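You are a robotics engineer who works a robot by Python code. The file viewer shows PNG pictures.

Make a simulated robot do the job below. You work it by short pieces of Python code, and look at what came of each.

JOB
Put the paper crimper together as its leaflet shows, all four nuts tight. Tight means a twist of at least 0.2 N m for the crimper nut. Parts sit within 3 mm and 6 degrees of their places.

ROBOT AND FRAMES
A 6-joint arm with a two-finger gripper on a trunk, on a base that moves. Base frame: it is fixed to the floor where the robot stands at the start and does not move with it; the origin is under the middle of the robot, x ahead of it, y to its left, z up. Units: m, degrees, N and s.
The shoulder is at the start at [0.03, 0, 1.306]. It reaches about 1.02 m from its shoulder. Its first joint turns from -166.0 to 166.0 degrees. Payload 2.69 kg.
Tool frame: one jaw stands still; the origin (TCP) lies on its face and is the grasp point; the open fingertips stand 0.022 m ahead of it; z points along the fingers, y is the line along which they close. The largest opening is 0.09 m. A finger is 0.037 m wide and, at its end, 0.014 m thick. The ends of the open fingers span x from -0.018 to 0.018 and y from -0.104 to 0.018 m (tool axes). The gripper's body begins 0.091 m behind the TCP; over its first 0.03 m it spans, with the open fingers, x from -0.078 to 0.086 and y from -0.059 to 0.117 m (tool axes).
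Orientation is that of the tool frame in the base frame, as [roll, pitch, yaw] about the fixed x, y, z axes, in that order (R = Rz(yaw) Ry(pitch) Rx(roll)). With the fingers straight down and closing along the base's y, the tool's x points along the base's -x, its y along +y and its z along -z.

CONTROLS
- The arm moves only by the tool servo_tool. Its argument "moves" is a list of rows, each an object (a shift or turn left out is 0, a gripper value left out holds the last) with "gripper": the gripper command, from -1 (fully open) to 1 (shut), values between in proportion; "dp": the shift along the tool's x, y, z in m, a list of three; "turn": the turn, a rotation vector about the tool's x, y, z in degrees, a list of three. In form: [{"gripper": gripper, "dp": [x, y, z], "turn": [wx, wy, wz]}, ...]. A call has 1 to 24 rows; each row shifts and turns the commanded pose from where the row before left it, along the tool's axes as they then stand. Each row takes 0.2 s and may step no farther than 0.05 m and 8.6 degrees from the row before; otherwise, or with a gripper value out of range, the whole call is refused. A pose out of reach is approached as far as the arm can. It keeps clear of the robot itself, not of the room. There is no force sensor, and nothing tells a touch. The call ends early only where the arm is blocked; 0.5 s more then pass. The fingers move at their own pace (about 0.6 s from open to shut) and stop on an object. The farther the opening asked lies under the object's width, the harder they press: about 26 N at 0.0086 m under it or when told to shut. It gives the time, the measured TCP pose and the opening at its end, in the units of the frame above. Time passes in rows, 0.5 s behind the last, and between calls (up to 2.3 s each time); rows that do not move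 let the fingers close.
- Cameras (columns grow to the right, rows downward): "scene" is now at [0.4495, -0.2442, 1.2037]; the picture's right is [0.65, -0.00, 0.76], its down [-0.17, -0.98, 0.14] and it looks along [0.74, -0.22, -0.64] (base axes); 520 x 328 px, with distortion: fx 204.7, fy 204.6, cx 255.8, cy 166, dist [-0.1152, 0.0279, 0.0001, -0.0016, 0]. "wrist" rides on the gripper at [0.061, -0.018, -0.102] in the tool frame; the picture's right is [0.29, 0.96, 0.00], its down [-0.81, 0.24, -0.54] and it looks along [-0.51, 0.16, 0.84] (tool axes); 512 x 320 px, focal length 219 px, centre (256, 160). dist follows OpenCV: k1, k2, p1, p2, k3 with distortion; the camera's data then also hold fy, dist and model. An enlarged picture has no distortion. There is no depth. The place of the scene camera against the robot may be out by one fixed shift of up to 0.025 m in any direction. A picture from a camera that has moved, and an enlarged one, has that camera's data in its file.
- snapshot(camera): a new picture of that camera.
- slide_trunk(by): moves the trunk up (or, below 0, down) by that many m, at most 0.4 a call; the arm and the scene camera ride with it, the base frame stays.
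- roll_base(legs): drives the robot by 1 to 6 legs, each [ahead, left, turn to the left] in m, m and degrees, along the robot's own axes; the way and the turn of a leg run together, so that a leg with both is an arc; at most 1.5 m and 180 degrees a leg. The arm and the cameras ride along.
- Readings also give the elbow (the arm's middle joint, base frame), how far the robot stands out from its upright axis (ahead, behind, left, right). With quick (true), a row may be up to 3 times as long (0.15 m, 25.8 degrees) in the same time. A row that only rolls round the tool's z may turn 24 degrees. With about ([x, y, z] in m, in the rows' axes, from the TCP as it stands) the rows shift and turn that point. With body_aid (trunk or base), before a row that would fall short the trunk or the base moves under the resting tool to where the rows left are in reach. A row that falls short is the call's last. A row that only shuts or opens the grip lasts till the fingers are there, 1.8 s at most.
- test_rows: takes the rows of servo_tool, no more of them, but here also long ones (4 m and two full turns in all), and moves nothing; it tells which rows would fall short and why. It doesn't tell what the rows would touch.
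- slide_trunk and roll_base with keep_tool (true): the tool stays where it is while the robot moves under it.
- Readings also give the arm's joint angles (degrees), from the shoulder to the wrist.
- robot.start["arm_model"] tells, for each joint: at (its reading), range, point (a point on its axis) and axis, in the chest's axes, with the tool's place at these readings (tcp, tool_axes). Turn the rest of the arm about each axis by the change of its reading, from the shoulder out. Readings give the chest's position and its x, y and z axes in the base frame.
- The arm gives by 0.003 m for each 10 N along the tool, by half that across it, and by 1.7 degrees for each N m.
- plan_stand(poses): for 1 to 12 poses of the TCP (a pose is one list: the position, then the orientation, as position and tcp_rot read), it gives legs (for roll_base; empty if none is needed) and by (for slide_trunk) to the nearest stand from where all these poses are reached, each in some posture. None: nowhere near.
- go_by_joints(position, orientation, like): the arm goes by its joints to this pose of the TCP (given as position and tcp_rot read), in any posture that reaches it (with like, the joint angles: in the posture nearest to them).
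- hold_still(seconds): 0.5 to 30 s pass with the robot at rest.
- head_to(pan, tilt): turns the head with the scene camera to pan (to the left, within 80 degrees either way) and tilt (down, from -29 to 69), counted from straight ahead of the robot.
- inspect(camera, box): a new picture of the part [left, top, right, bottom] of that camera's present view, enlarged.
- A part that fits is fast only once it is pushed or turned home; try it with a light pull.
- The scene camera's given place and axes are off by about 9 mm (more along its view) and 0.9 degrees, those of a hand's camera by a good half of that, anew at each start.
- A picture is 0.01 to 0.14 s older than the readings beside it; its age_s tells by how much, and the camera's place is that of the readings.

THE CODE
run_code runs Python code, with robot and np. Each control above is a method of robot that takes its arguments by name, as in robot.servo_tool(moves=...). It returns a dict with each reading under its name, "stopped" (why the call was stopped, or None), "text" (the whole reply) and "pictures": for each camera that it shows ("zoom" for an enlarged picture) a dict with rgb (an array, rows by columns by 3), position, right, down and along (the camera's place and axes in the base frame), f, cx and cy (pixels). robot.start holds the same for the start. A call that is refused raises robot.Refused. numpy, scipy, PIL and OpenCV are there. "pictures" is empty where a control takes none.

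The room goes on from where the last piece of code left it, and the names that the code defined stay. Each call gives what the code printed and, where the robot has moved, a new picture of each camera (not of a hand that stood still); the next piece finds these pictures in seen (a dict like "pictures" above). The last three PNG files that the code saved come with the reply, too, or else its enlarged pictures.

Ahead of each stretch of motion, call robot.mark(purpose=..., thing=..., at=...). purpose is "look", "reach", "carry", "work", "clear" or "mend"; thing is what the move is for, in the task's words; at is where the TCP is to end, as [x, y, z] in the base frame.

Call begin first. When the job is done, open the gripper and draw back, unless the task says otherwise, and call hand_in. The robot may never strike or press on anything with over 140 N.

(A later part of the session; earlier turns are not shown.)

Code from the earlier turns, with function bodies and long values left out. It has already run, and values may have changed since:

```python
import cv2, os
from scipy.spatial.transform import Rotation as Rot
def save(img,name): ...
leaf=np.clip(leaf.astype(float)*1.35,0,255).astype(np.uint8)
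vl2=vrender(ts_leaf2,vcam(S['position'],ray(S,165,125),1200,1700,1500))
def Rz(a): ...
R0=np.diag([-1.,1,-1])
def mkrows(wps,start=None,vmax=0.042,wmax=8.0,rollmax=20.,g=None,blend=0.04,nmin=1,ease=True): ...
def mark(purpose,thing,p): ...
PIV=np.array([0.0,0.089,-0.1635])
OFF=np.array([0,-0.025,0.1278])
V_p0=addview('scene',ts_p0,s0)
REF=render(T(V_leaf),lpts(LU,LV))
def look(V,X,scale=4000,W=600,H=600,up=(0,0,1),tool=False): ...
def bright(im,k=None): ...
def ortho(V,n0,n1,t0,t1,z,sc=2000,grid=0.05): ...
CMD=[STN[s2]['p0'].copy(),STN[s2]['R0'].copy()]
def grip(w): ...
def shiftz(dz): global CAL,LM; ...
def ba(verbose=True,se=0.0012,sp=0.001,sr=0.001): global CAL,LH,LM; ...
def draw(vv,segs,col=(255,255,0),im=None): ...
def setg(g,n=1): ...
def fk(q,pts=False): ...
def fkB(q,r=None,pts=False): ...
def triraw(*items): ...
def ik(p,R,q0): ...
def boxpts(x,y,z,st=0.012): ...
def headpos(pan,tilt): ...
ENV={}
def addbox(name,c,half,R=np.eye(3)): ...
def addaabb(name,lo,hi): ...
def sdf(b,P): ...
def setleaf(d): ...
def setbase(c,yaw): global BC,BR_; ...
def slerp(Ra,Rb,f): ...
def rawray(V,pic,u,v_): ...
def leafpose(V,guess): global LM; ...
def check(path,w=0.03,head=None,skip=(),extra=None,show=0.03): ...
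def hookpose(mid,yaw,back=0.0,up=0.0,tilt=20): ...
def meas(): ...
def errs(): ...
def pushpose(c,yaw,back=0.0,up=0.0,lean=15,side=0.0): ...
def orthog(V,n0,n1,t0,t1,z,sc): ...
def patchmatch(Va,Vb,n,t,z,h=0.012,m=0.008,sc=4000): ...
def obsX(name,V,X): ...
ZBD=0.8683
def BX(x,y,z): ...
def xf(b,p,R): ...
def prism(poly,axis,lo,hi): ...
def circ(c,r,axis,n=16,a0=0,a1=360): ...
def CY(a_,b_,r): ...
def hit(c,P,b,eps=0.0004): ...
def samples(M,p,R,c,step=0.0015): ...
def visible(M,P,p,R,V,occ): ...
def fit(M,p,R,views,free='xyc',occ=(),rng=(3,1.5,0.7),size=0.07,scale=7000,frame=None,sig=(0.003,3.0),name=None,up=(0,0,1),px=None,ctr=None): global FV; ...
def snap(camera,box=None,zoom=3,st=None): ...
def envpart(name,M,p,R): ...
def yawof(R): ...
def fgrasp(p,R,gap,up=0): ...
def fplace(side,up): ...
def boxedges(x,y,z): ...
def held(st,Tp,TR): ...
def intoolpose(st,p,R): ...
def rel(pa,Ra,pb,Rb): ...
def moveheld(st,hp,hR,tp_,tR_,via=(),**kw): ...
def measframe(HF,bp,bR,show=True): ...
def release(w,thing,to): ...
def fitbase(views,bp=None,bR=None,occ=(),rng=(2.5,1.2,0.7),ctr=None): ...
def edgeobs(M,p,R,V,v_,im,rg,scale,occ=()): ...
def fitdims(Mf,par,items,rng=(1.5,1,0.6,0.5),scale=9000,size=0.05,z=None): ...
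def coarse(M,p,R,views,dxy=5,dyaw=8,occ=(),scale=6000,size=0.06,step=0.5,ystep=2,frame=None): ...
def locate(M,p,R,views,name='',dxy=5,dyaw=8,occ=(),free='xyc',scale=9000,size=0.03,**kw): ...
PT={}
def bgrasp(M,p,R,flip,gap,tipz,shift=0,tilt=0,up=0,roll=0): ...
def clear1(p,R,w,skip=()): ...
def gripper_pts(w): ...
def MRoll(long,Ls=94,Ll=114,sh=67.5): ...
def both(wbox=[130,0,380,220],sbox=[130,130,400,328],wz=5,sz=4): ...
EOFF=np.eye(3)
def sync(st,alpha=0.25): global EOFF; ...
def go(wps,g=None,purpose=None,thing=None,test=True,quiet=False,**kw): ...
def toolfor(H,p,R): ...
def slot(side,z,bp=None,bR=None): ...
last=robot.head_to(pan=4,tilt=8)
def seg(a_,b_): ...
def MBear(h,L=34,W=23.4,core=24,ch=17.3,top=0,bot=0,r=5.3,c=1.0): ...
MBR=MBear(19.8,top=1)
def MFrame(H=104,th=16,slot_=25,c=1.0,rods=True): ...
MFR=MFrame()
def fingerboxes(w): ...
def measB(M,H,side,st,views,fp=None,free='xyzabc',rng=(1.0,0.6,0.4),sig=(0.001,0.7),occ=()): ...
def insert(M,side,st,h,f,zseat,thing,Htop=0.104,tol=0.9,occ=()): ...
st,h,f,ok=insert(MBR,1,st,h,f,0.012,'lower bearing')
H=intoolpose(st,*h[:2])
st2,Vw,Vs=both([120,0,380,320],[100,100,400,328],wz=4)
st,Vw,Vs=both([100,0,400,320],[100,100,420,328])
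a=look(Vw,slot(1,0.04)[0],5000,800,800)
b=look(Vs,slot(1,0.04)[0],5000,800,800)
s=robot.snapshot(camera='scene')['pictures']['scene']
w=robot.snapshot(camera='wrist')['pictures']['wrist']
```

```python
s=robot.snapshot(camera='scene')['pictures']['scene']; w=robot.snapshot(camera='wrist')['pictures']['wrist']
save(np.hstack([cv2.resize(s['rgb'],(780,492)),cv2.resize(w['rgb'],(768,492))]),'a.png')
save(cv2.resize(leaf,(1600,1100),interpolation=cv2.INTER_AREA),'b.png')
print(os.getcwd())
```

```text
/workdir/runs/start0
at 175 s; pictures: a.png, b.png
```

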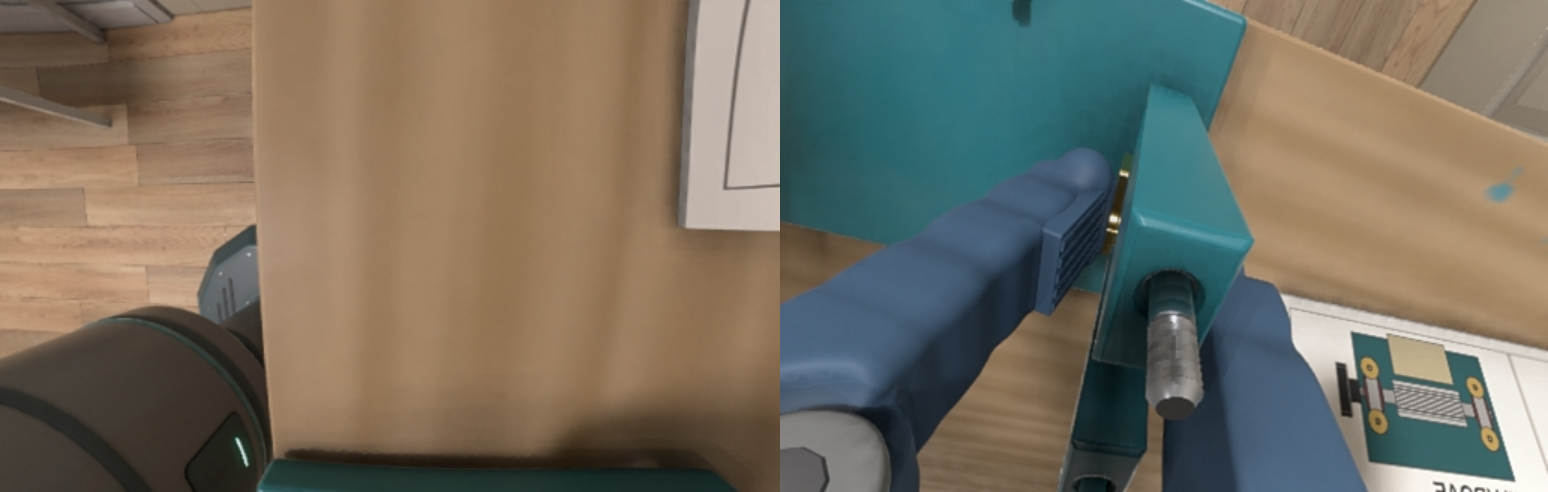

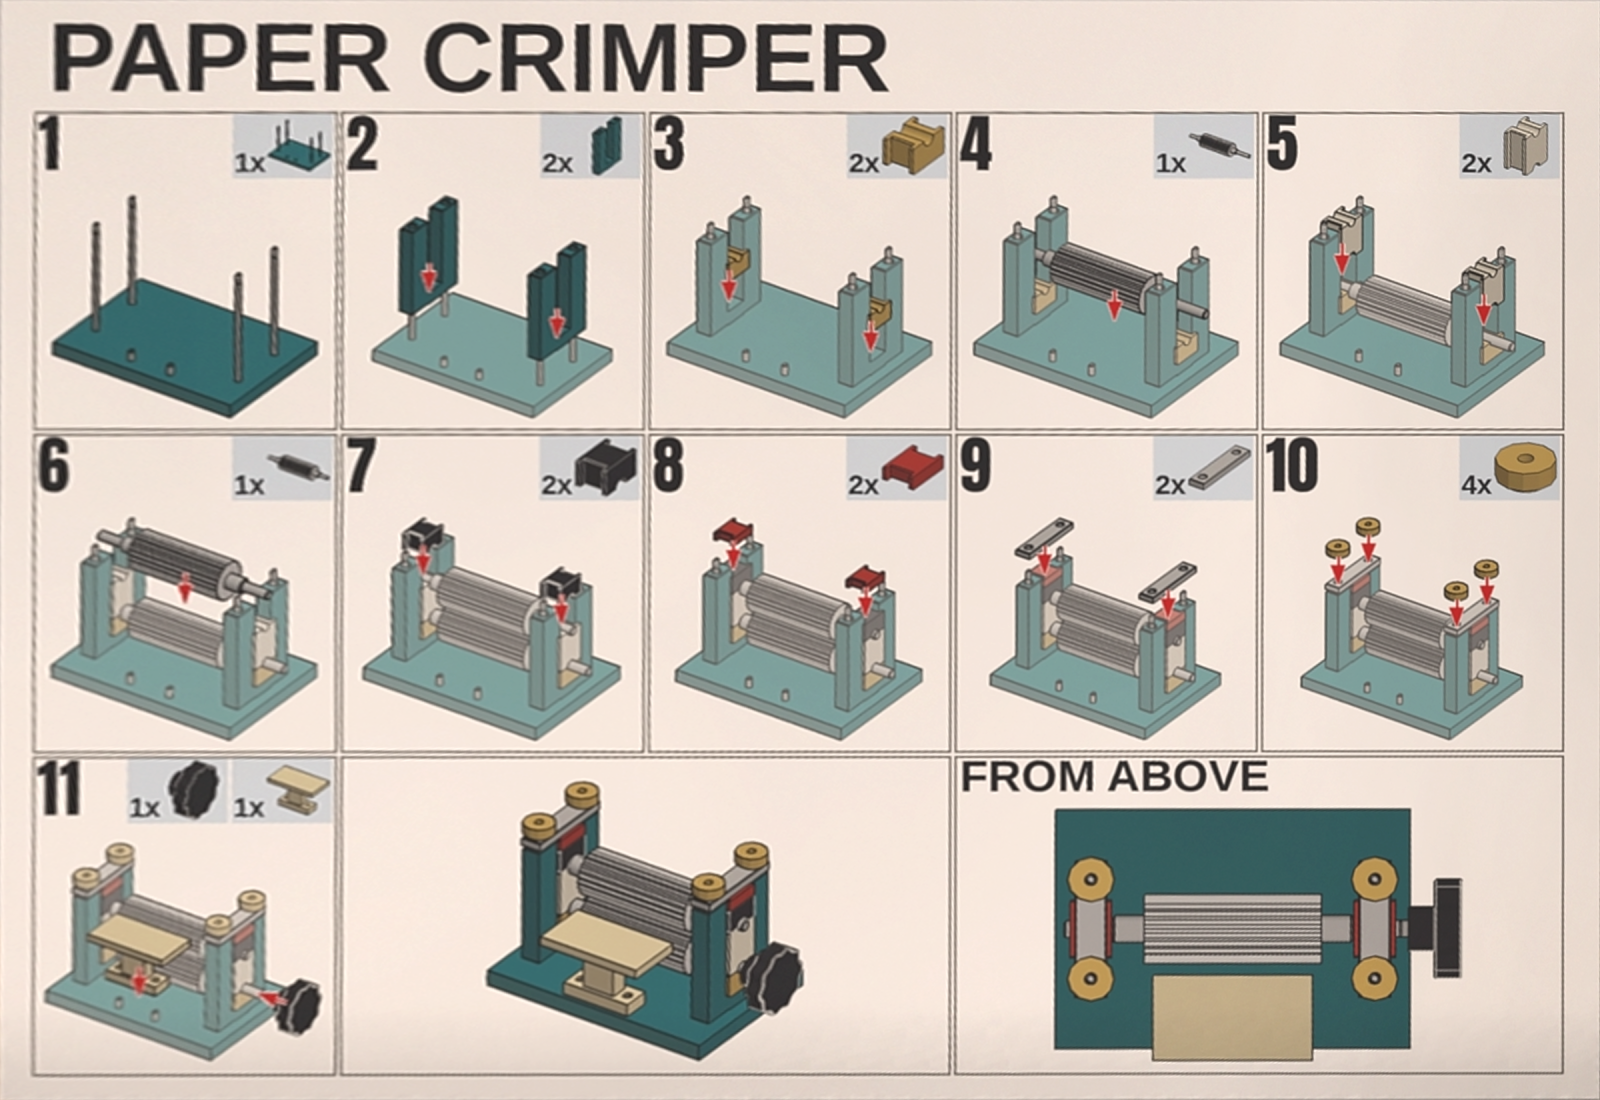

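```python
p,R=meas(); print(p)
up=np.array([0.7415,0.1745,1.03])
release(0.034,'brass bearing',up)
go([(np.array([CMD[0][0],CMD[0][1]+0.0045,0.922]),CMD[1]),(up,CMD[1])],blend=0.003)
st,Vw,Vs=both([100,0,400,320],[100,150,420,328])
f=fit(MFR,*slot(1,0),[Vw,Vs],'xyzc',scale=6000,size=0.07,name='frame',rng=(2,1.0,0.5),ctr=[0,0,0.05])
h=fit(MBR,f[0]+[0,0,0.012],f[1],[Vw,Vs],'xyz',scale=6000,size=0.07,name='brass',rng=(2,1.0,0.5),occ=[xf(b,*f[:2]) for b in MFR['boxes']])
print(rel(*h[:2],*f[:2])); save(h[2],'a.png')
```

```text
[0.7412 0.1716 0.9179]
p [0.7402 0.1726 0.9181] open 0.0336 J [-30.3, 10.2, 0.0, 124.5, 0.3, 44.7, 31.1] err mm [-0.6  1.9  2.6] rot [ 0.1  -0.28  0.4 ]
p [0.7407 0.175  1.0314] open 0.0336 J [-30.7, 2.0, 0.0, 114.5, 0.2, 62.8, 31.6] err mm [-0.8  0.5  1.4] rot [ 0.3  -0.18  0.4 ]
fit frame p [0.739  0.1591 0.8762] d mm [ 0.41 -0.17  1.18] deg [0.   0.   0.49] n [305, 227] inl 0.89
fit brass p [0.739  0.1592 0.8906] d mm [-0.01  0.11  2.42] deg [0. 0. 0.] n [58, 103] inl 0.88
(array([-0.01,  0.11, 14.42]), array([0., 0., 0.]))
at 176 s; pictures: scene, wrist, a.png
```

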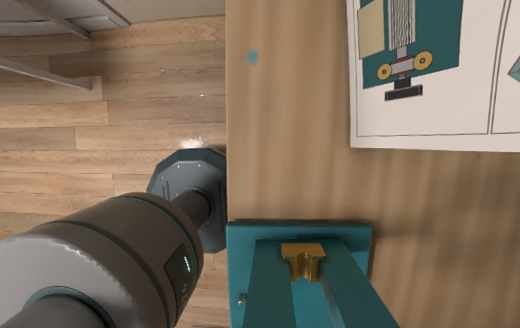

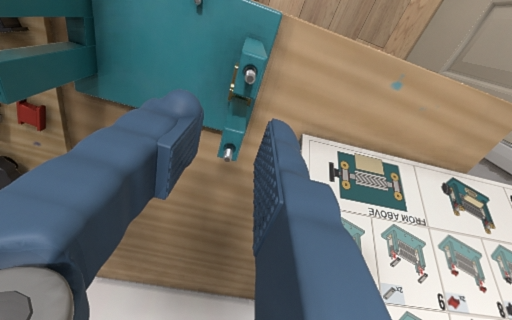

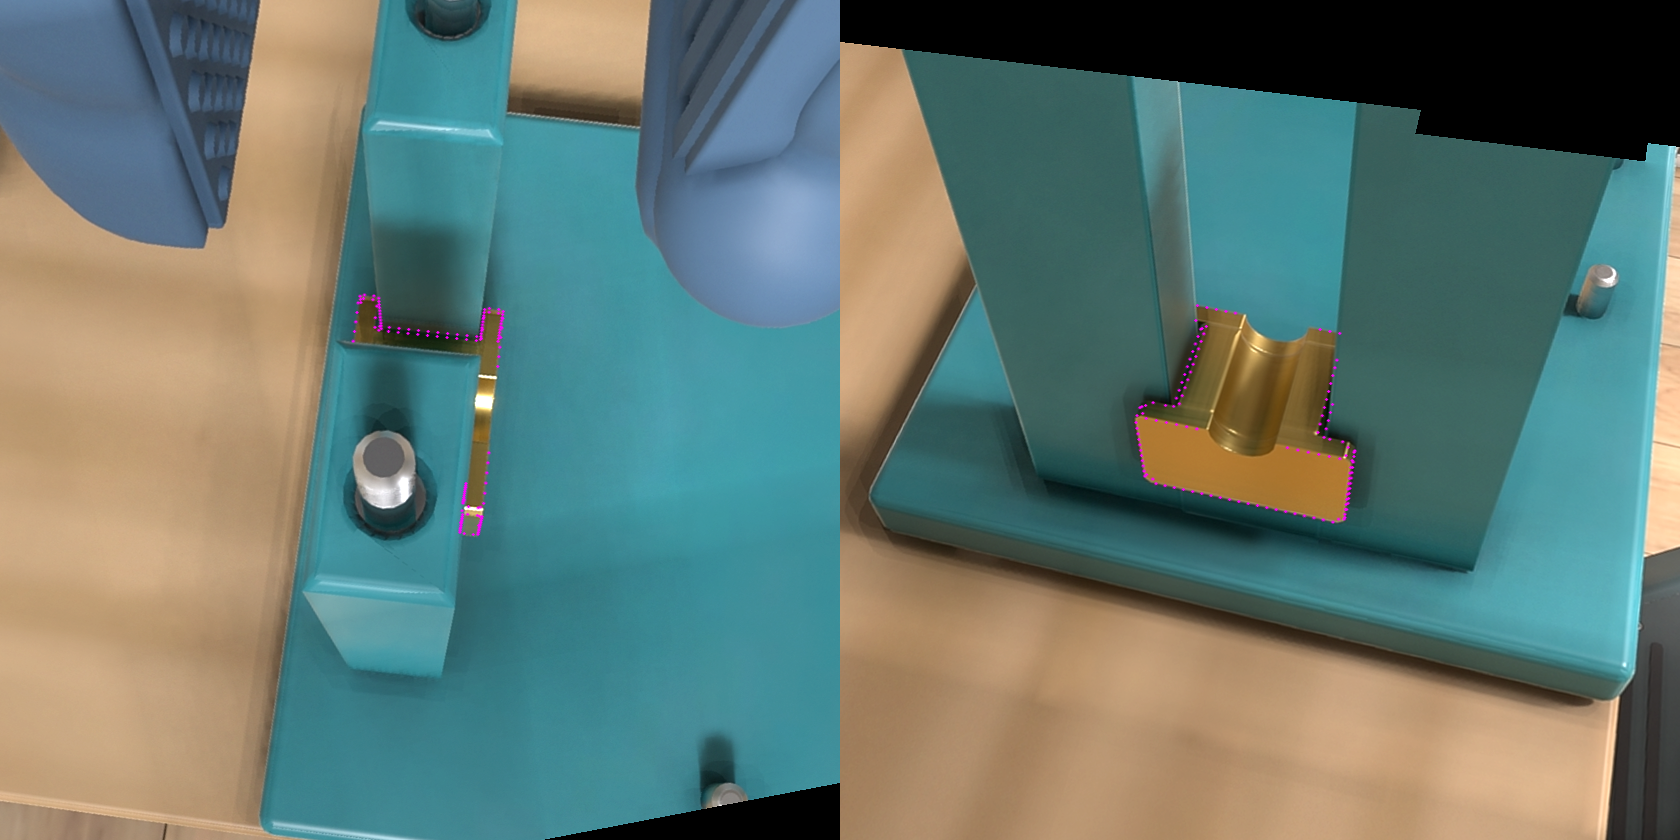

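```python
Vw2=snap('wrist',[0,0,140,130],zoom=6,st=st)
fr=fit(MFR,*slot(-1,0),[Vw2],'xyz',scale=6000,size=0.07,name='frame',rng=(2,1.0,0.5),ctr=[0,0,0.03])
vv=look(Vs,f[0]+[0,0.01,0.012],16000,1200,700)
segs=[[f[0]+f[1]@[x,y,z] for x in (-0.04,0.04)] for y,z in [(0.008,0),(0.008,0.012),(0.0117,0.012),(0.0117,0.014)]]
save(fr[2],'a.png'); save(draw(vv,segs),'b.png')
```

```text
fit frame p [ 0.7387 -0.0005  0.877 ] d mm [-0.29  0.24  2.02] deg [0. 0. 0.] n [198] inl 0.89
at 176 s; pictures: a.png, b.png
```

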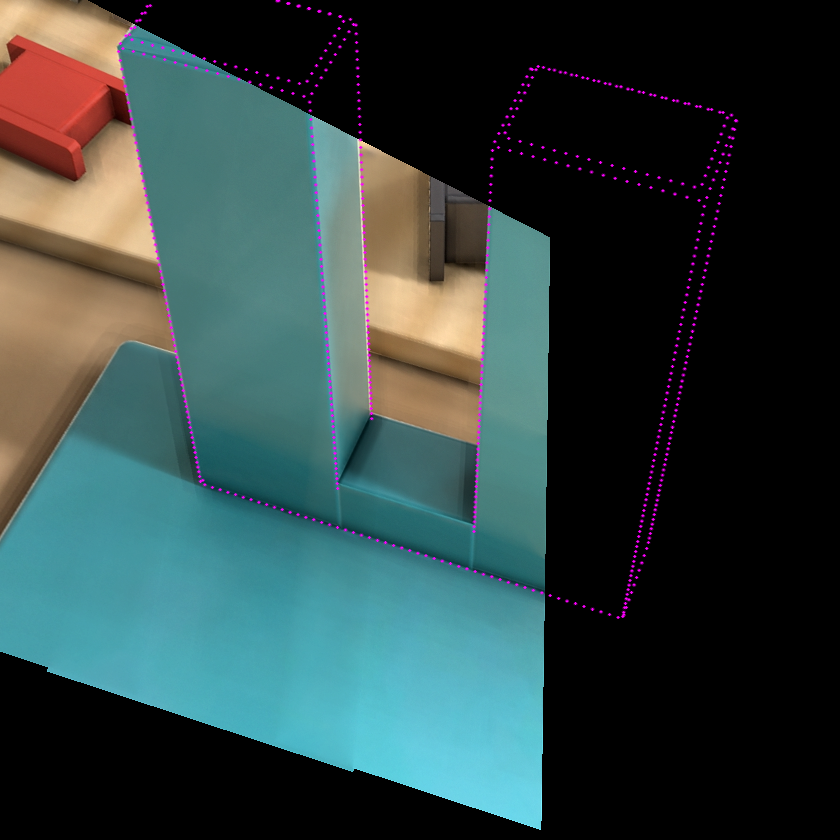

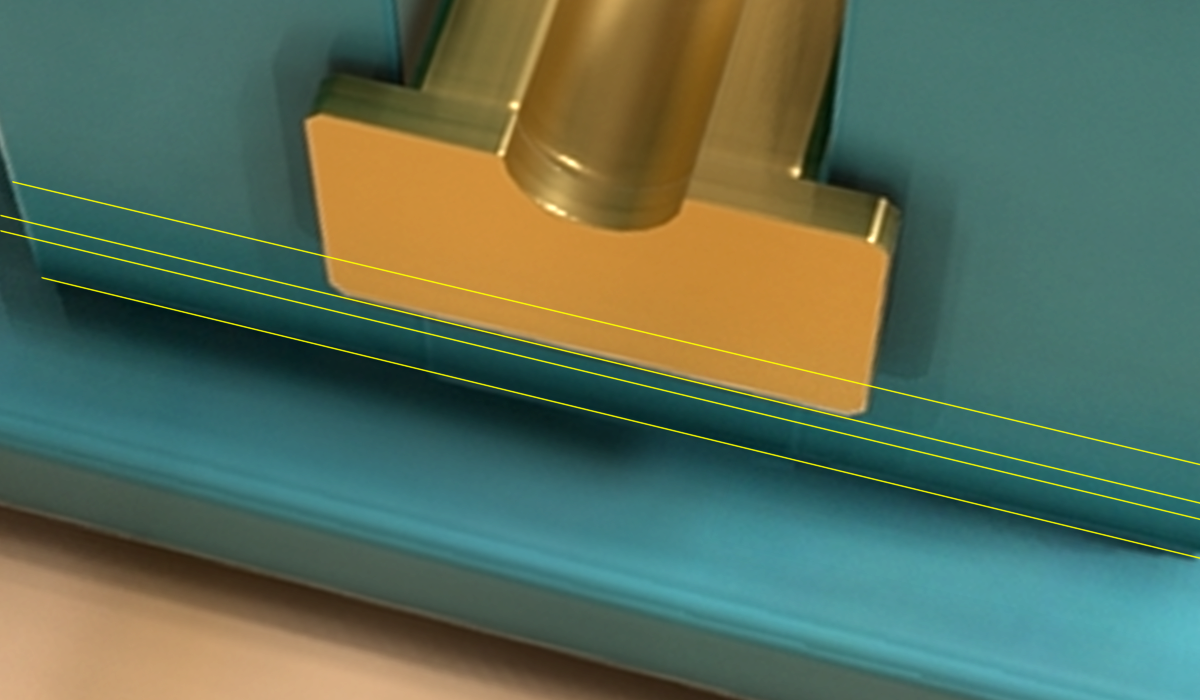

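```python
vv=look(Vw2,fr[0]+[0,0.008,0.012],16000,900,700)
segs=[[fr[0]+fr[1]@[x,y,z] for x in (-0.02,0.02)] for y,z in [(0.008,0),(0.008,0.012),(0.008,0.014),(-0.008,0.014)]]
save(draw(vv,segs),'b.png')
envpart('bL',MBR,*slot(1,0.014))
p1_,R1_=PT['brass1'][:2]
pg,Rg=bgrasp(MBR,p1_,R1_,0,0.002,0.005,shift=-0.009,tilt=-9)
pp,_=bgrasp(MBR,p1_,R1_,0,0.003,0.005,shift=-0.009,tilt=-9,up=0.035)
pq,_=bgrasp(MBR,p1_,R1_,0,0.003,0.005,shift=-0.009,tilt=-9,up=0.10)
print(pg,pp,pq, Rg[:,2])
wps=[(np.array([0.83,0.04,1.035]),slerp(CMD[1],Rg,0.4)),(pq,Rg),(pp,Rg)]
rows,path=mkrows(wps,start=CMD); check(path,0.028)
check([(pp+(pg-pp)*u,Rg) for u in np.linspace(0,1,8)],0.028,show=0.02)
save(ortho(V_p0,0.69,1.09,-0.53,0.0,ZBD+0.01,sc=2800),'a.png')
```

```text
[ 1.0195 -0.0922  0.895 ] [ 1.016  -0.0878  0.9296] [ 1.0083 -0.0812  0.9938] [ 0.1184 -0.1023 -0.9877]
J range [-27.   2.  86.  -7.  53.  29.] [  4.  33. 114.  -0.  63.  43.]
[(('fix', 'sign'), 6, 11), (('mov', 'wheel:0'), 12, 11), (('mov', 'wheel:1'), 13, 11), (('fix', 'rod3'), 15, 0), (('fix', 'brass1:1'), 19, 11), (('mov', 'brass1:0'), 21, 11), (('fix', 'brass1:2'), 21, 11), (('mov', 'brass1:2'), 22, 11), (('mov', 'wheel:2'), 23, 11), (('mov', 'black1:1'), 27, 11), (('fix', 'rod2'), 28, 0), (('mov', 'black1:2'), 29, 11), (('fix', 'fL:1'), 30, 0)]
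J range [ 4. 33. 88. -7. 49. 43.] [ 4. 35. 89. -7. 53. 43.]
[(('mov', 'brass1:0'), 2, 6), (('fix', 'board'), 2, 7), (('fix', 'sign'), 3, 7), (('fix', 'brass1:1'), 3, 7), (('mov', 'wheel:0'), 3, 7), (('mov', 'board'), 3, 7), (('mov', 'black1:1'), 4, 7), (('mov', 'brass1:2'), 4, 6), (('fix', 'brass1:2'), 5, 7), (('mov', 'wheel:1'), 6, 7), (('mov', 'black1:2'), 9, 7), (('mov', 'wheel:2'), 12, 7), (('fix', 'bench'), 12, 7), (('mov', 'bench'), 13, 7), (('head', 'sign'), 18, 7)]
at 176 s; pictures: b.png, a.png
```

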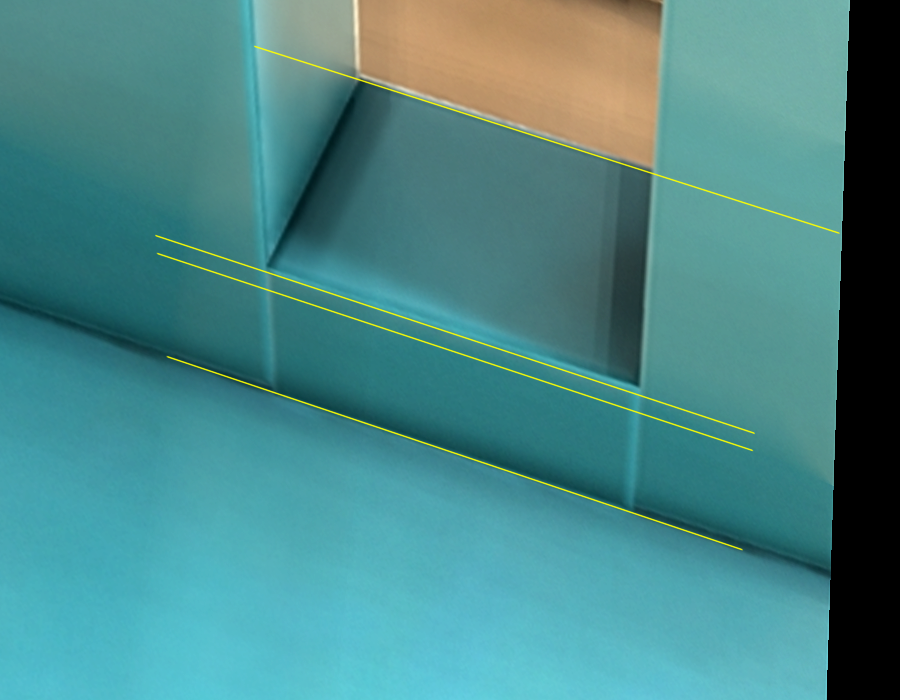

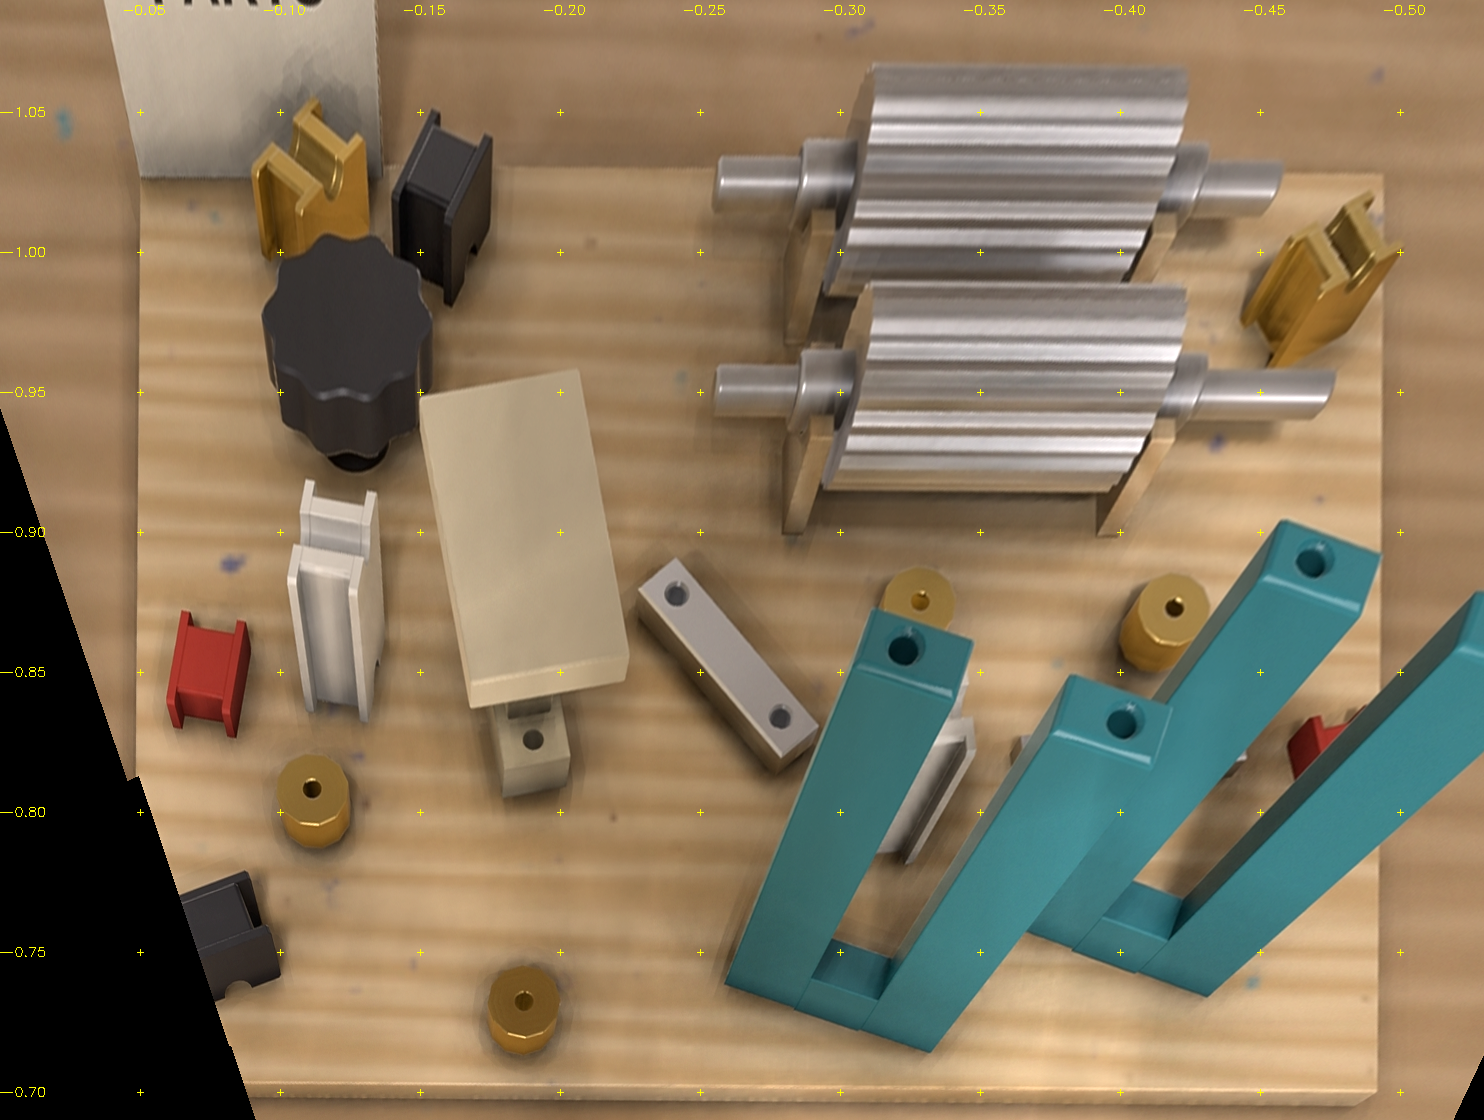

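```python
mark('reach','brass bearing',pg)
go(wps,g=grip(0.029))
st,Vw,Vs=both([130,0,400,240],[100,130,420,328])
o=locate(MBR,p1_,R1_,[Vw,Vs],'brass1',dxy=3,dyaw=4,free='xyzc',size=0.045,occ=[ENV['wheel:0'],ENV['wheel:1']]); print(yawof(o[1])); save(o[2],'a.png')
```

```text
p [ 1.0183 -0.085   0.9295] open 0.0289 J [3.3, 31.9, 0.0, 88.5, -7.0, 52.4, 42.9] err mm [ 2.3  2.8 -0.1] rot [0.14 0.01 0.25]
fit brass1 (coarse [ 1.5 -0.5], yaw -40.8) p [ 1.0204 -0.1114  0.8689] d mm [-0.54  0.34  0.6 ] deg [0.   0.   0.02] n [158, 26] inl 0.90
-40.81307451708813
at 180 s; pictures: scene, wrist, a.png
```

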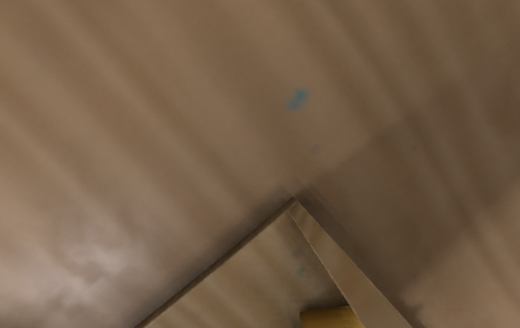

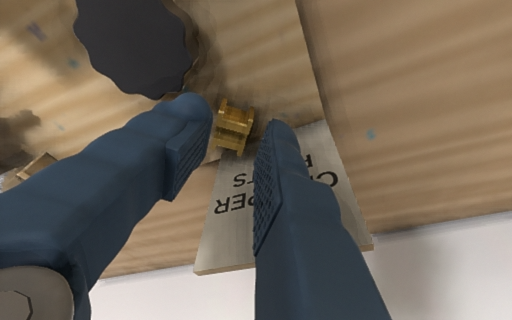

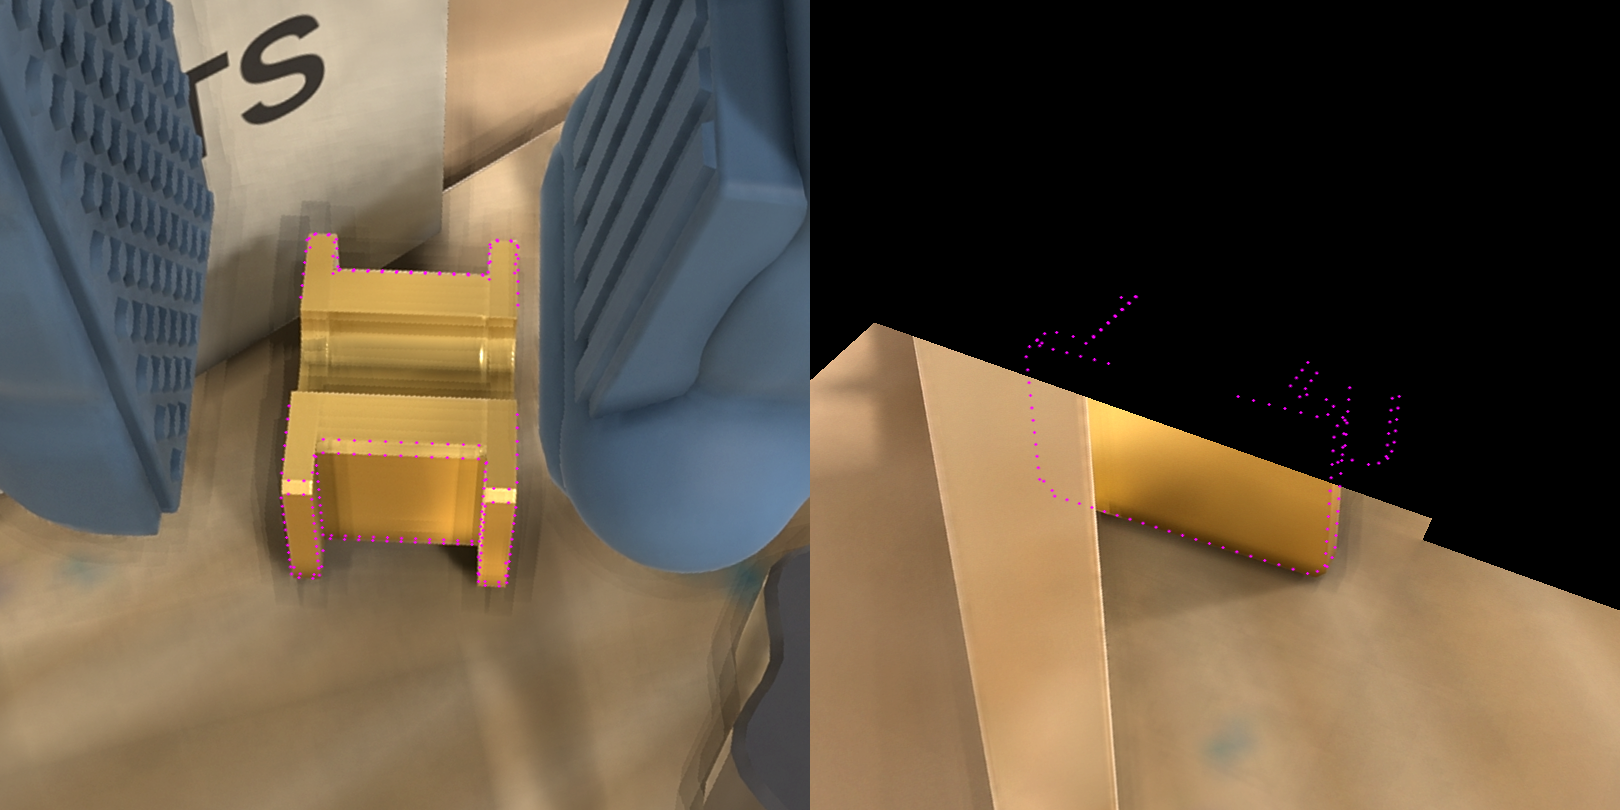

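```python
def envsegs(names):
    S=[]
    for n_ in names:
        c,h_,R_=ENV[n_]
        for a_,b_ in boxedges((-1000,1000),(-1000,1000),(-1000,1000)): S.append([c+R_@(a_*h_),c+R_@(b_*h_)])
    return S
Vw=snap('wrist',[40,0,420,300],zoom=4,st=st)
vv=look(Vw,[1.0,-0.11,0.89],6000,1300,1200)
save(draw(vv,envsegs(['sign','wheel:0','wheel:1','wheel:2'])),'a.png')
pb,Rb=o[:2]
pg,Rg=bgrasp(MBR,pb,Rb,0,0.0007,0.0055,shift=-0.009,tilt=-9)
pm,_=bgrasp(MBR,pb,Rb,0,0.002,0.0055,shift=-0.009,tilt=-9,up=0.018)
envpart('brass1',MBR,pb,Rb)
check([(pm+(pg-pm)*u,Rg) for u in np.linspace(0,1,8)],0.029,show=0.012)
```

```text
J range [ 4. 34. 89. -7. 49. 43.] [ 4. 35. 89. -7. 51. 43.]
[(('fix', 'brass1:2'), 1, 7), (('fix', 'brass1:3'), 1, 7), (('mov', 'black1:1'), 2, 7), (('fix', 'sign'), 2, 7), (('mov', 'wheel:0'), 3, 6), (('fix', 'board'), 3, 7), (('fix', 'brass1:4'), 3, 7), (('fix', 'brass1:5'), 3, 7), (('mov', 'brass1:1'), 4, 5), (('mov', 'brass1:0'), 4, 5), (('mov', 'board'), 4, 7), (('mov', 'brass1:5'), 6, 5), (('mov', 'brass1:4'), 6, 5), (('mov', 'wheel:1'), 6, 6), (('mov', 'black1:2'), 7, 7), (('mov', 'wheel:2'), 11, 7)]
at 180 s; pictures: a.png
```

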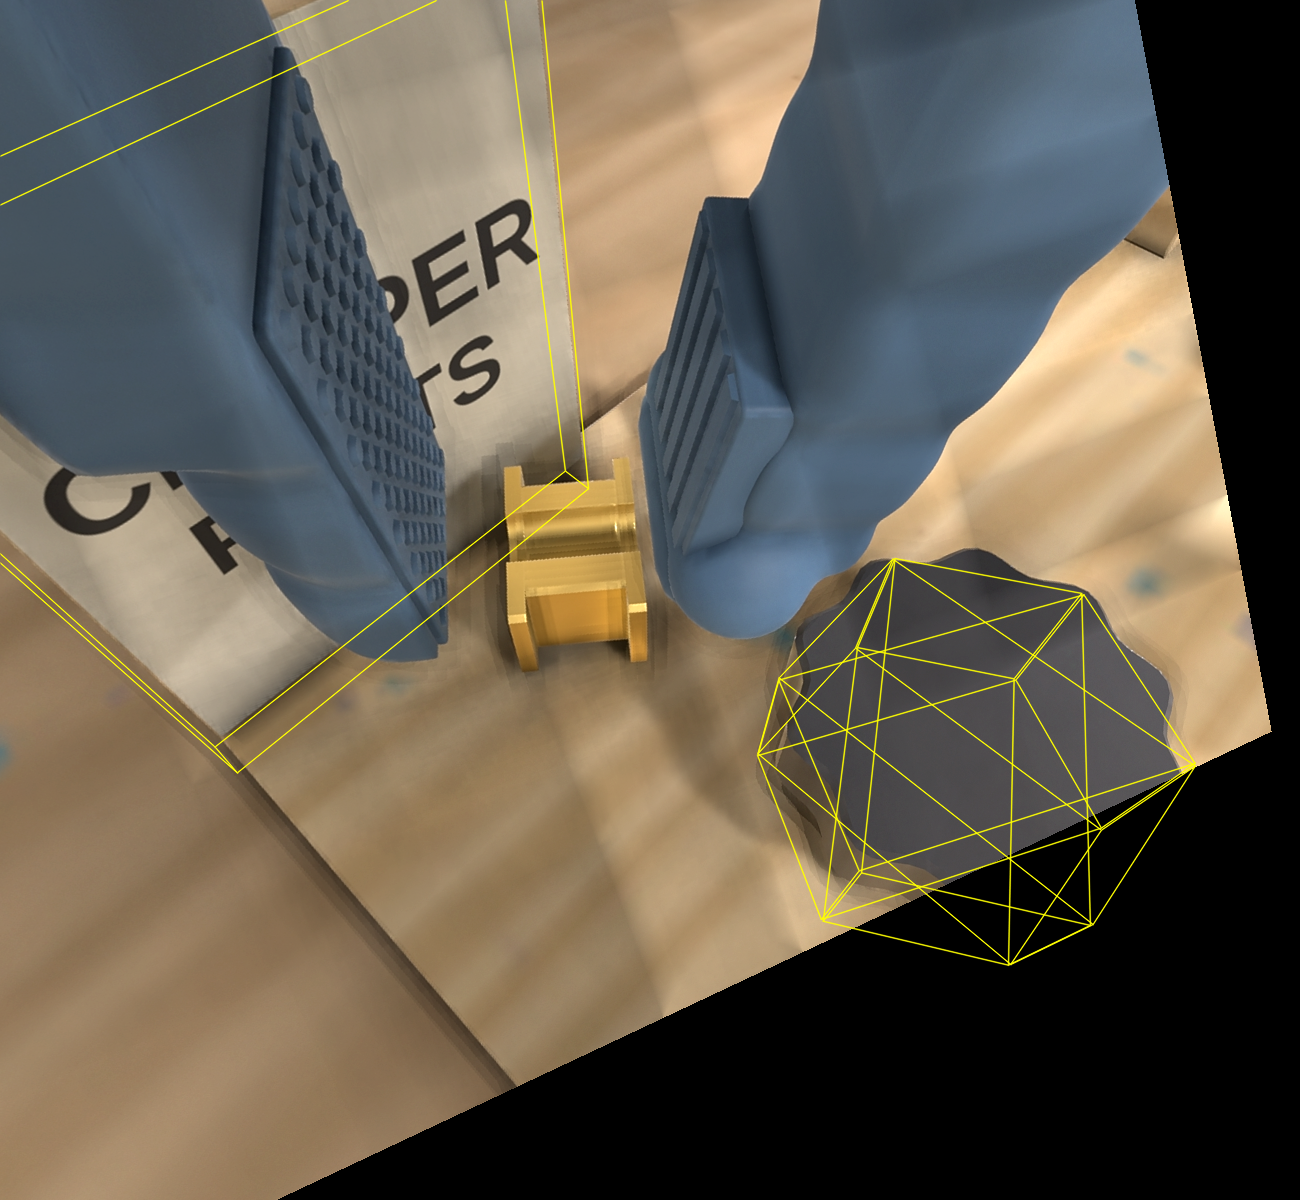

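```python
pg,Rg=bgrasp(MBR,pb,Rb,0,0.0007,0.0065,shift=-0.009,tilt=-9)
pm,_=bgrasp(MBR,pb,Rb,0,0.0015,0.0065,shift=-0.009,tilt=-9,up=0.02)
sync(st); mark('reach','brass bearing',pg)
go([(pm,Rg),(pg,Rg)],vmax=0.012,blend=0.005); errs()
st,Vw,Vs=both([150,40,340,220],[150,200,400,328])
o=fit(MBR,pb,Rb,[Vw],'xyc',scale=12000,size=0.035,name='brass',rng=(1.5,1,0.5)); print(intoolpose(st,*o[:2])[0]); save(o[2],'a.png')
```

```text
p [ 1.0178 -0.0927  0.8973] open 0.0289 J [4.0, 34.0, 0.0, 90.3, -7.3, 48.6, 42.7] err mm [-1.8  0.6  0.2] rot [0.14 0.01 0.23]
settled err mm [-2.3  0.1  0.2] rot [-0.03 -0.03  0.12]
fit brass p [ 1.0195 -0.1118  0.8689] d mm [-0.99 -0.46  0.  ] deg [ 0.    0.   -0.01] n [172] inl 0.93
[-0.0091 -0.0126  0.0303]
at 181 s; pictures: scene, wrist, a.png
```

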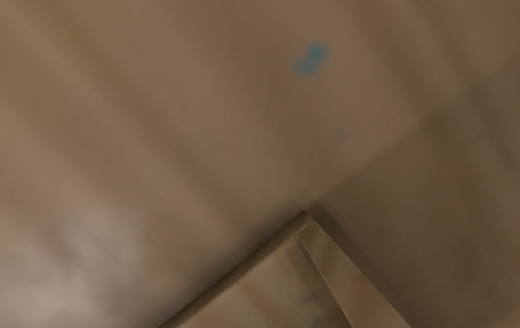

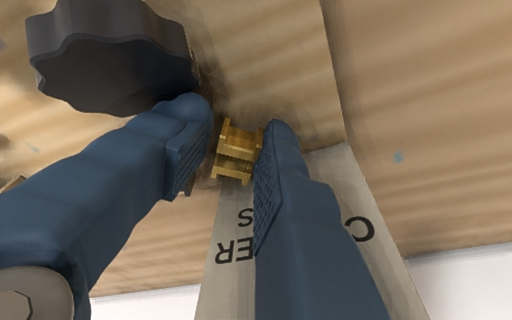

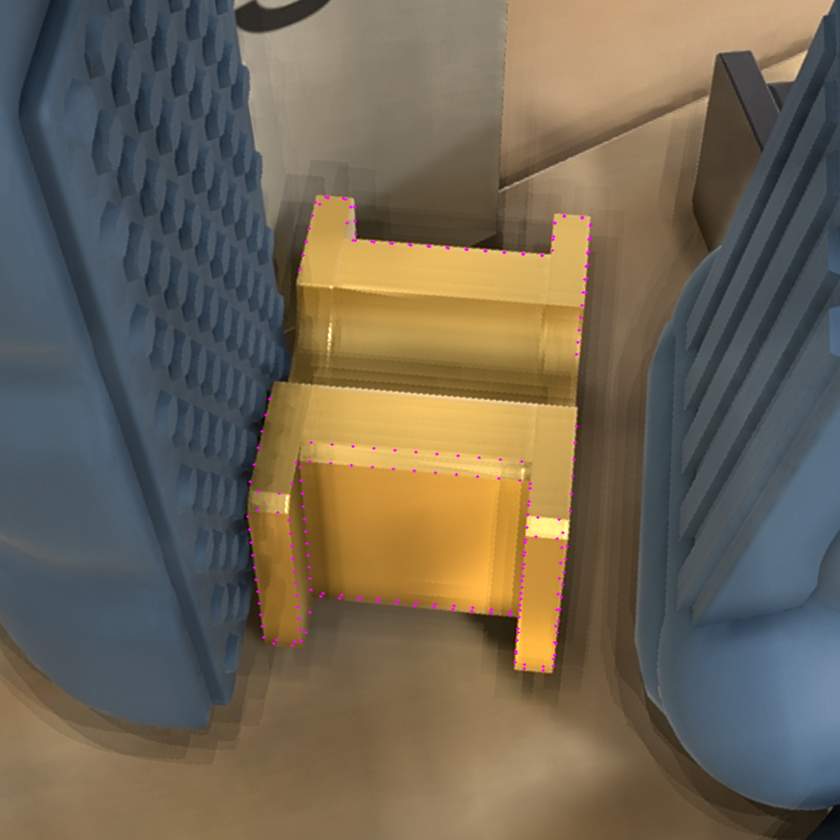

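```python
setg(1)
H=intoolpose(st,*o[:2]); H=(H[0]+[0,0.0002,0],H[1]); envpart('brass1',None,0,0)
def heldpts(M,H): return np.vstack([H[0]+(b[0]+boxpts(*[(-x,x) for x in b[1]],0.004))@H[1].T for b in M['boxes']])
tp_,tR_=toolfor(H,*slot(-1,0.112))
wps=[(CMD[0]-Rg[:,2]*0.075,CMD[1]),(np.array([0.90,-0.04,1.04]),slerp(CMD[1],tR_,0.5)),(tp_+[0.01,0,0.022],tR_),(tp_,tR_)]
rows,path=mkrows(wps,start=CMD,blend=0.03); check(path,0.023,extra=heldpts(MBR,H)); print(tp_,last['opening'])
```

```text
p [ 1.0179 -0.0926  0.897 ] open 0.0226 J [3.9, 34.1, 0.0, 90.2, -7.3, 48.6, 42.8] err mm [-1.7  0.7 -0.1] rot [0.07 0.08 0.21]
J range [ -9. -12.  88.  -7.  51.  11.] [  4.  33. 132.  -2.  57.  42.]
[(('held', 'sign'), 4, 0), (('fix', 'sign'), 5, 0), (('held', 'fR:0'), 8, 10), (('held', 'fR:1'), 8, 10), (('fix', 'rod0'), 9, 10), (('mov', 'rod0'), 10, 10), (('held', 'rod1'), 10, 9), (('mov', 'wheel:0'), 10, 0), (('mov', 'wheel:1'), 11, 0), (('held', 'rod0'), 11, 10), (('fix', 'fR:0'), 13, 10), (('mov', 'fR:0'), 16, 10), (('held', 'black1:1'), 18, 0), (('mov', 'black1:1'), 19, 0), (('fix', 'fR:1'), 19, 10), (('held', 'black1:2'), 20, 0), (('fix', 'rod1'), 21, 8), (('mov', 'black1:2'), 22, 0), (('mov', 'wheel:2'), 22, 0), (('held', 'board'), 23, 0), (('mov', 'fR:1'), 23, 10), (('held', 'wheel:0'), 25, 0), (('mov', 'rod1'), 25, 10), (('held', 'wheel:1'), 25, 0), (('fix', 'board'), 27, 0), (('mov', 'board'), 29, 0), (('mov', 'sign'), 30, 0)]
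[0.7251 0.0117 1.0154] 0.0226
at 182 s; pictures: scene, wrist
```

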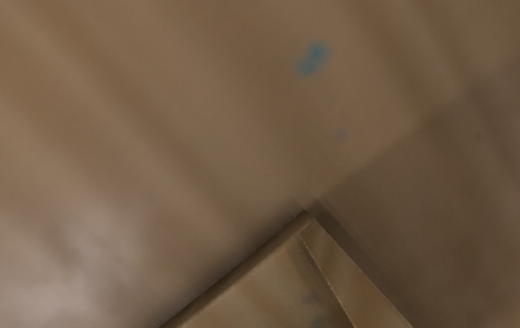

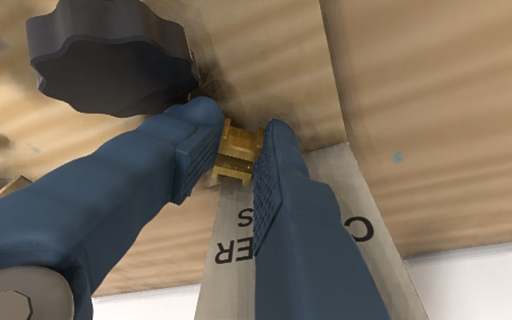

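```python
check([toolfor(H,*slot(-1,z)) for z in (0.112,0.08,0.05,0.014)],0.023,show=0.015)
wps[2]=(tp_+[0.008,0,0.028],tR_)
go(wps,purpose='carry',thing='brass bearing',blend=0.03)
st,Vw,Vs=both([150,40,340,220],[150,200,400,328]); h,f=measB(MBR,H,-1,st,[Vw,Vs],sig=(0.0015,1.5))
```

```text
J range [ -9. -12. 132.  -3.  33.  11.] [ -9.  -3. 141.  -2.  51.  12.]
[(('mov', 'fR:0'), 3, 1), (('fix', 'fR:0'), 4, 3), (('fix', 'fR:1'), 8, 1), (('mov', 'rod0'), 8, 1), (('fix', 'fR:2'), 9, 3), (('head', 'rod2'), 9, 3), (('fix', 'rod0'), 9, 2), (('mov', 'fR:1'), 10, 1), (('mov', 'fR:2'), 13, 3), (('body', 'rod0'), 13, 3), (('head', 'fL:0'), 13, 3)]
p [0.7236 0.0115 1.0156] open 0.0226 J [-8.8, -12.5, 0.0, 132.3, -1.5, 51.3, 11.1] err mm [-1.6 -0.2  0.2] rot [0.4  0.14 0.01]
fit held p [ 0.7373 -0.0013  0.9867] d mm [-0.    0.14 -0.  ] deg [ 0.41 -0.09 -0.07] n [120] inl 0.95
fit frame p [ 0.7384 -0.0009  0.876 ] d mm [-0.55 -0.22  1.  ] deg [0.   0.   0.39] n [269, 97] inl 0.90
part rel. to frame (array([ -1.12,  -0.33, 110.66]), array([-0.03, -0.03, -0.44]))
at 184 s; pictures: scene, wrist, fit.png
```

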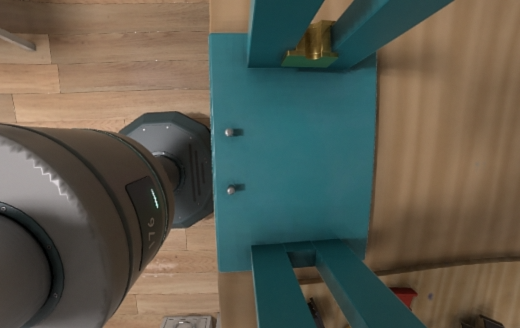

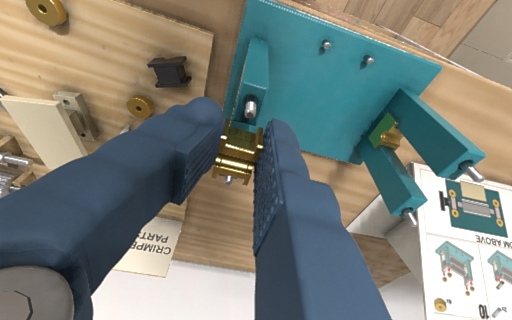

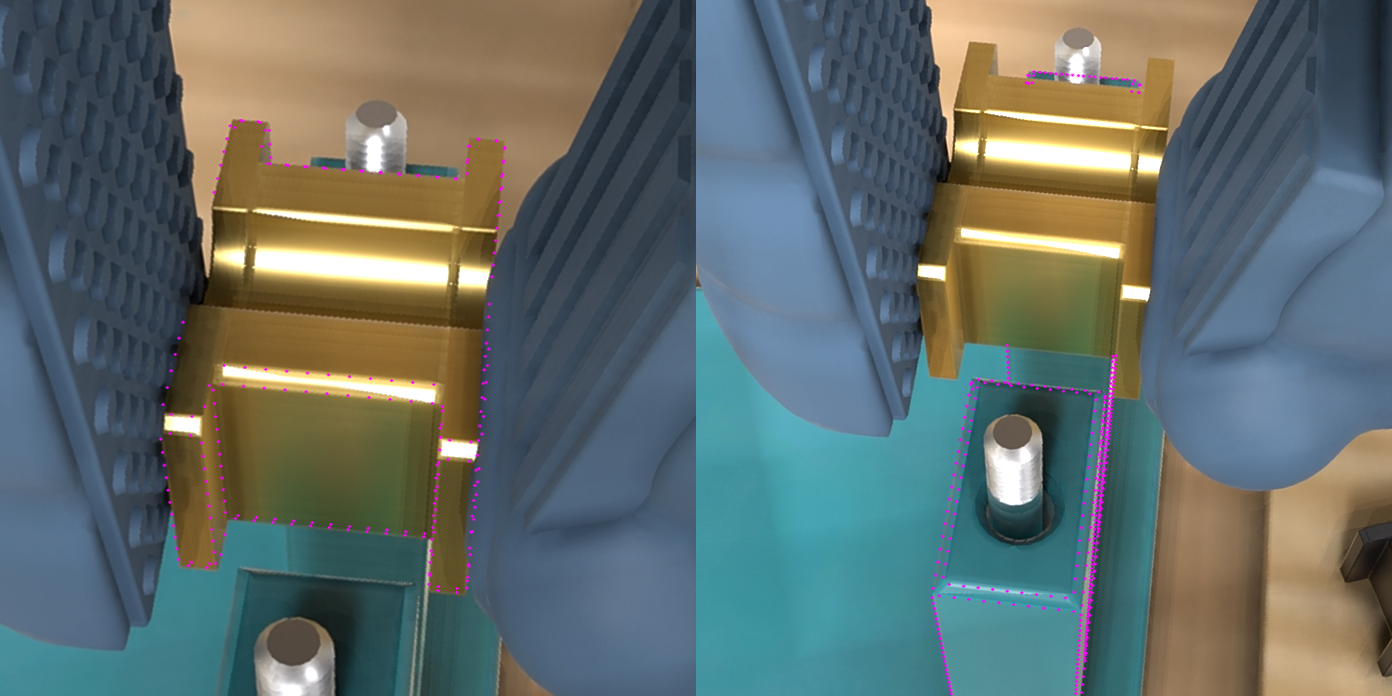

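```python
print(OFF,PIV, headpos(*last['head pan, tilt'])[0])
H=intoolpose(st,*h[:2])
for hd in [(4,8),(0,20),(0,30),(0,40),(0,-20)]:
    print(hd); check([toolfor(H,*slot(-1,0.014))],0.023,show=0.03,head=hd,skip=['fR:0','fR:1','fR:2','rod0','rod1'])
```

```text
[ 0.     -0.025   0.1278] [ 0.      0.089  -0.1635] [ 0.0093  0.096  -0.0338]
(4, 8)
J range [ -8.  -2. 141.  -2.  33.  11.] [ -8.  -2. 141.  -2.  33.  11.]
[(('head', 'rod2'), 10, 0), (('head', 'fL:0'), 14, 0), (('head', 'rod3'), 16, 0), (('fix', 'plate'), 18, 0), (('head', 'fL:1'), 19, 0), (('mov', 'plate'), 20, 0)]
(0, 20)
J range [ -8.  -2. 141.  -2.  33.  11.] [ -8.  -2. 141.  -2.  33.  11.]
[(('fix', 'plate'), 18, 0), (('mov', 'plate'), 20, 0), (('head', 'rod2'), 25, 0), (('head', 'fL:0'), 25, 0), (('head', 'fL:1'), 28, 0), (('head', 'rod3'), 29, 0)]
(0, 30)
J range [ -8.  -2. 141.  -2.  33.  11.] [ -8.  -2. 141.  -2.  33.  11.]
[(('fix', 'plate'), 18, 0), (('mov', 'plate'), 20, 0)]
(0, 40)
J range [ -8.  -2. 141.  -2.  33.  11.] [ -8.  -2. 141.  -2.  33.  11.]
[(('fix', 'plate'), 18, 0), (('mov', 'plate'), 20, 0)]
(0, -20)
J range [ -8.  -2. 141.  -2.  33.  11.] [ -8.  -2. 141.  -2.  33.  11.]
[(('fix', 'plate'), 18, 0), (('mov', 'plate'), 20, 0), (('head', 'rod2'), 22, 0), (('head', 'rod3'), 30, 0)]
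at 184 s; pictures: none, as the robot has not moved
```

```python
mark('carry','brass bearing',toolfor(H,*slot(-1,0.014))[0])
last=robot.head_to(pan=0,tilt=20)
st,Vw,Vs=both([150,40,340,220],[150,200,400,328]); h,f=measB(MBR,H,-1,st,[Vw,Vs],fp=f[:2],sig=(0.0004,0.3))
st,h,f,ok=insert(MBR,-1,st,h,f,0.0145,'brass bearing'); print(ok)
```

```text
fit held p [ 0.737  -0.0012  0.9872] d mm [-0.    0.02 -0.  ] deg [-0.02 -0.01 -0.01] n [118] inl 0.94
fit frame p [ 0.7391 -0.0008  0.8763] d mm [0.66 0.08 0.32] deg [ 0.    0.   -0.01] n [266, 178] inl 0.89
part rel. to frame (array([ -2.04,  -0.33, 110.85]), array([-0.03, -0.14, -0.4 ]))
p [0.7253 0.0101 1.0125] open 0.0226 J [-8.7, -11.9, 0.0, 132.5, -1.4, 50.4, 10.4] err mm [ 0.  -1.   1.6] rot [-0.09  0.03  0.13]
fit held p [ 0.7391 -0.0019  0.9832] d mm [-0.02  0.    0.03] deg [-0.02 -0.02 -0.03] n [120] inl 0.96
fit frame p [ 0.7394 -0.0011  0.8767] d mm [ 0.33 -0.28  0.41] deg [ 0.    0.   -0.17] n [275, 199] inl 0.93
part rel. to frame (array([ -0.34,  -0.74, 106.46]), array([-0.1 , -0.06,  0.16]))
p [0.7254 0.0109 0.9976] open 0.0226 J [-8.8, -10.8, 0.0, 133.7, -1.5, 48.1, 10.6] err mm [-0.2  0.  -1.7] rot [-0.08  0.11  0.16]
settled err mm [ 0.3 -0.1 -0.9] rot [-0.18  0.02  0.04]
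p [0.7261 0.0115 0.9186] open 0.0226 J [-8.9, -3.2, 0.0, 141.1, -2.1, 33.2, 11.5] err mm [ 0.5  0.7 -0.7] rot [-0.08  0.01  0.16]
settled err mm [-0.3  0.5 -0.8] rot [-0.05  0.   -0.13]
True
at 190 s; pictures: scene, wrist, fit.png
```

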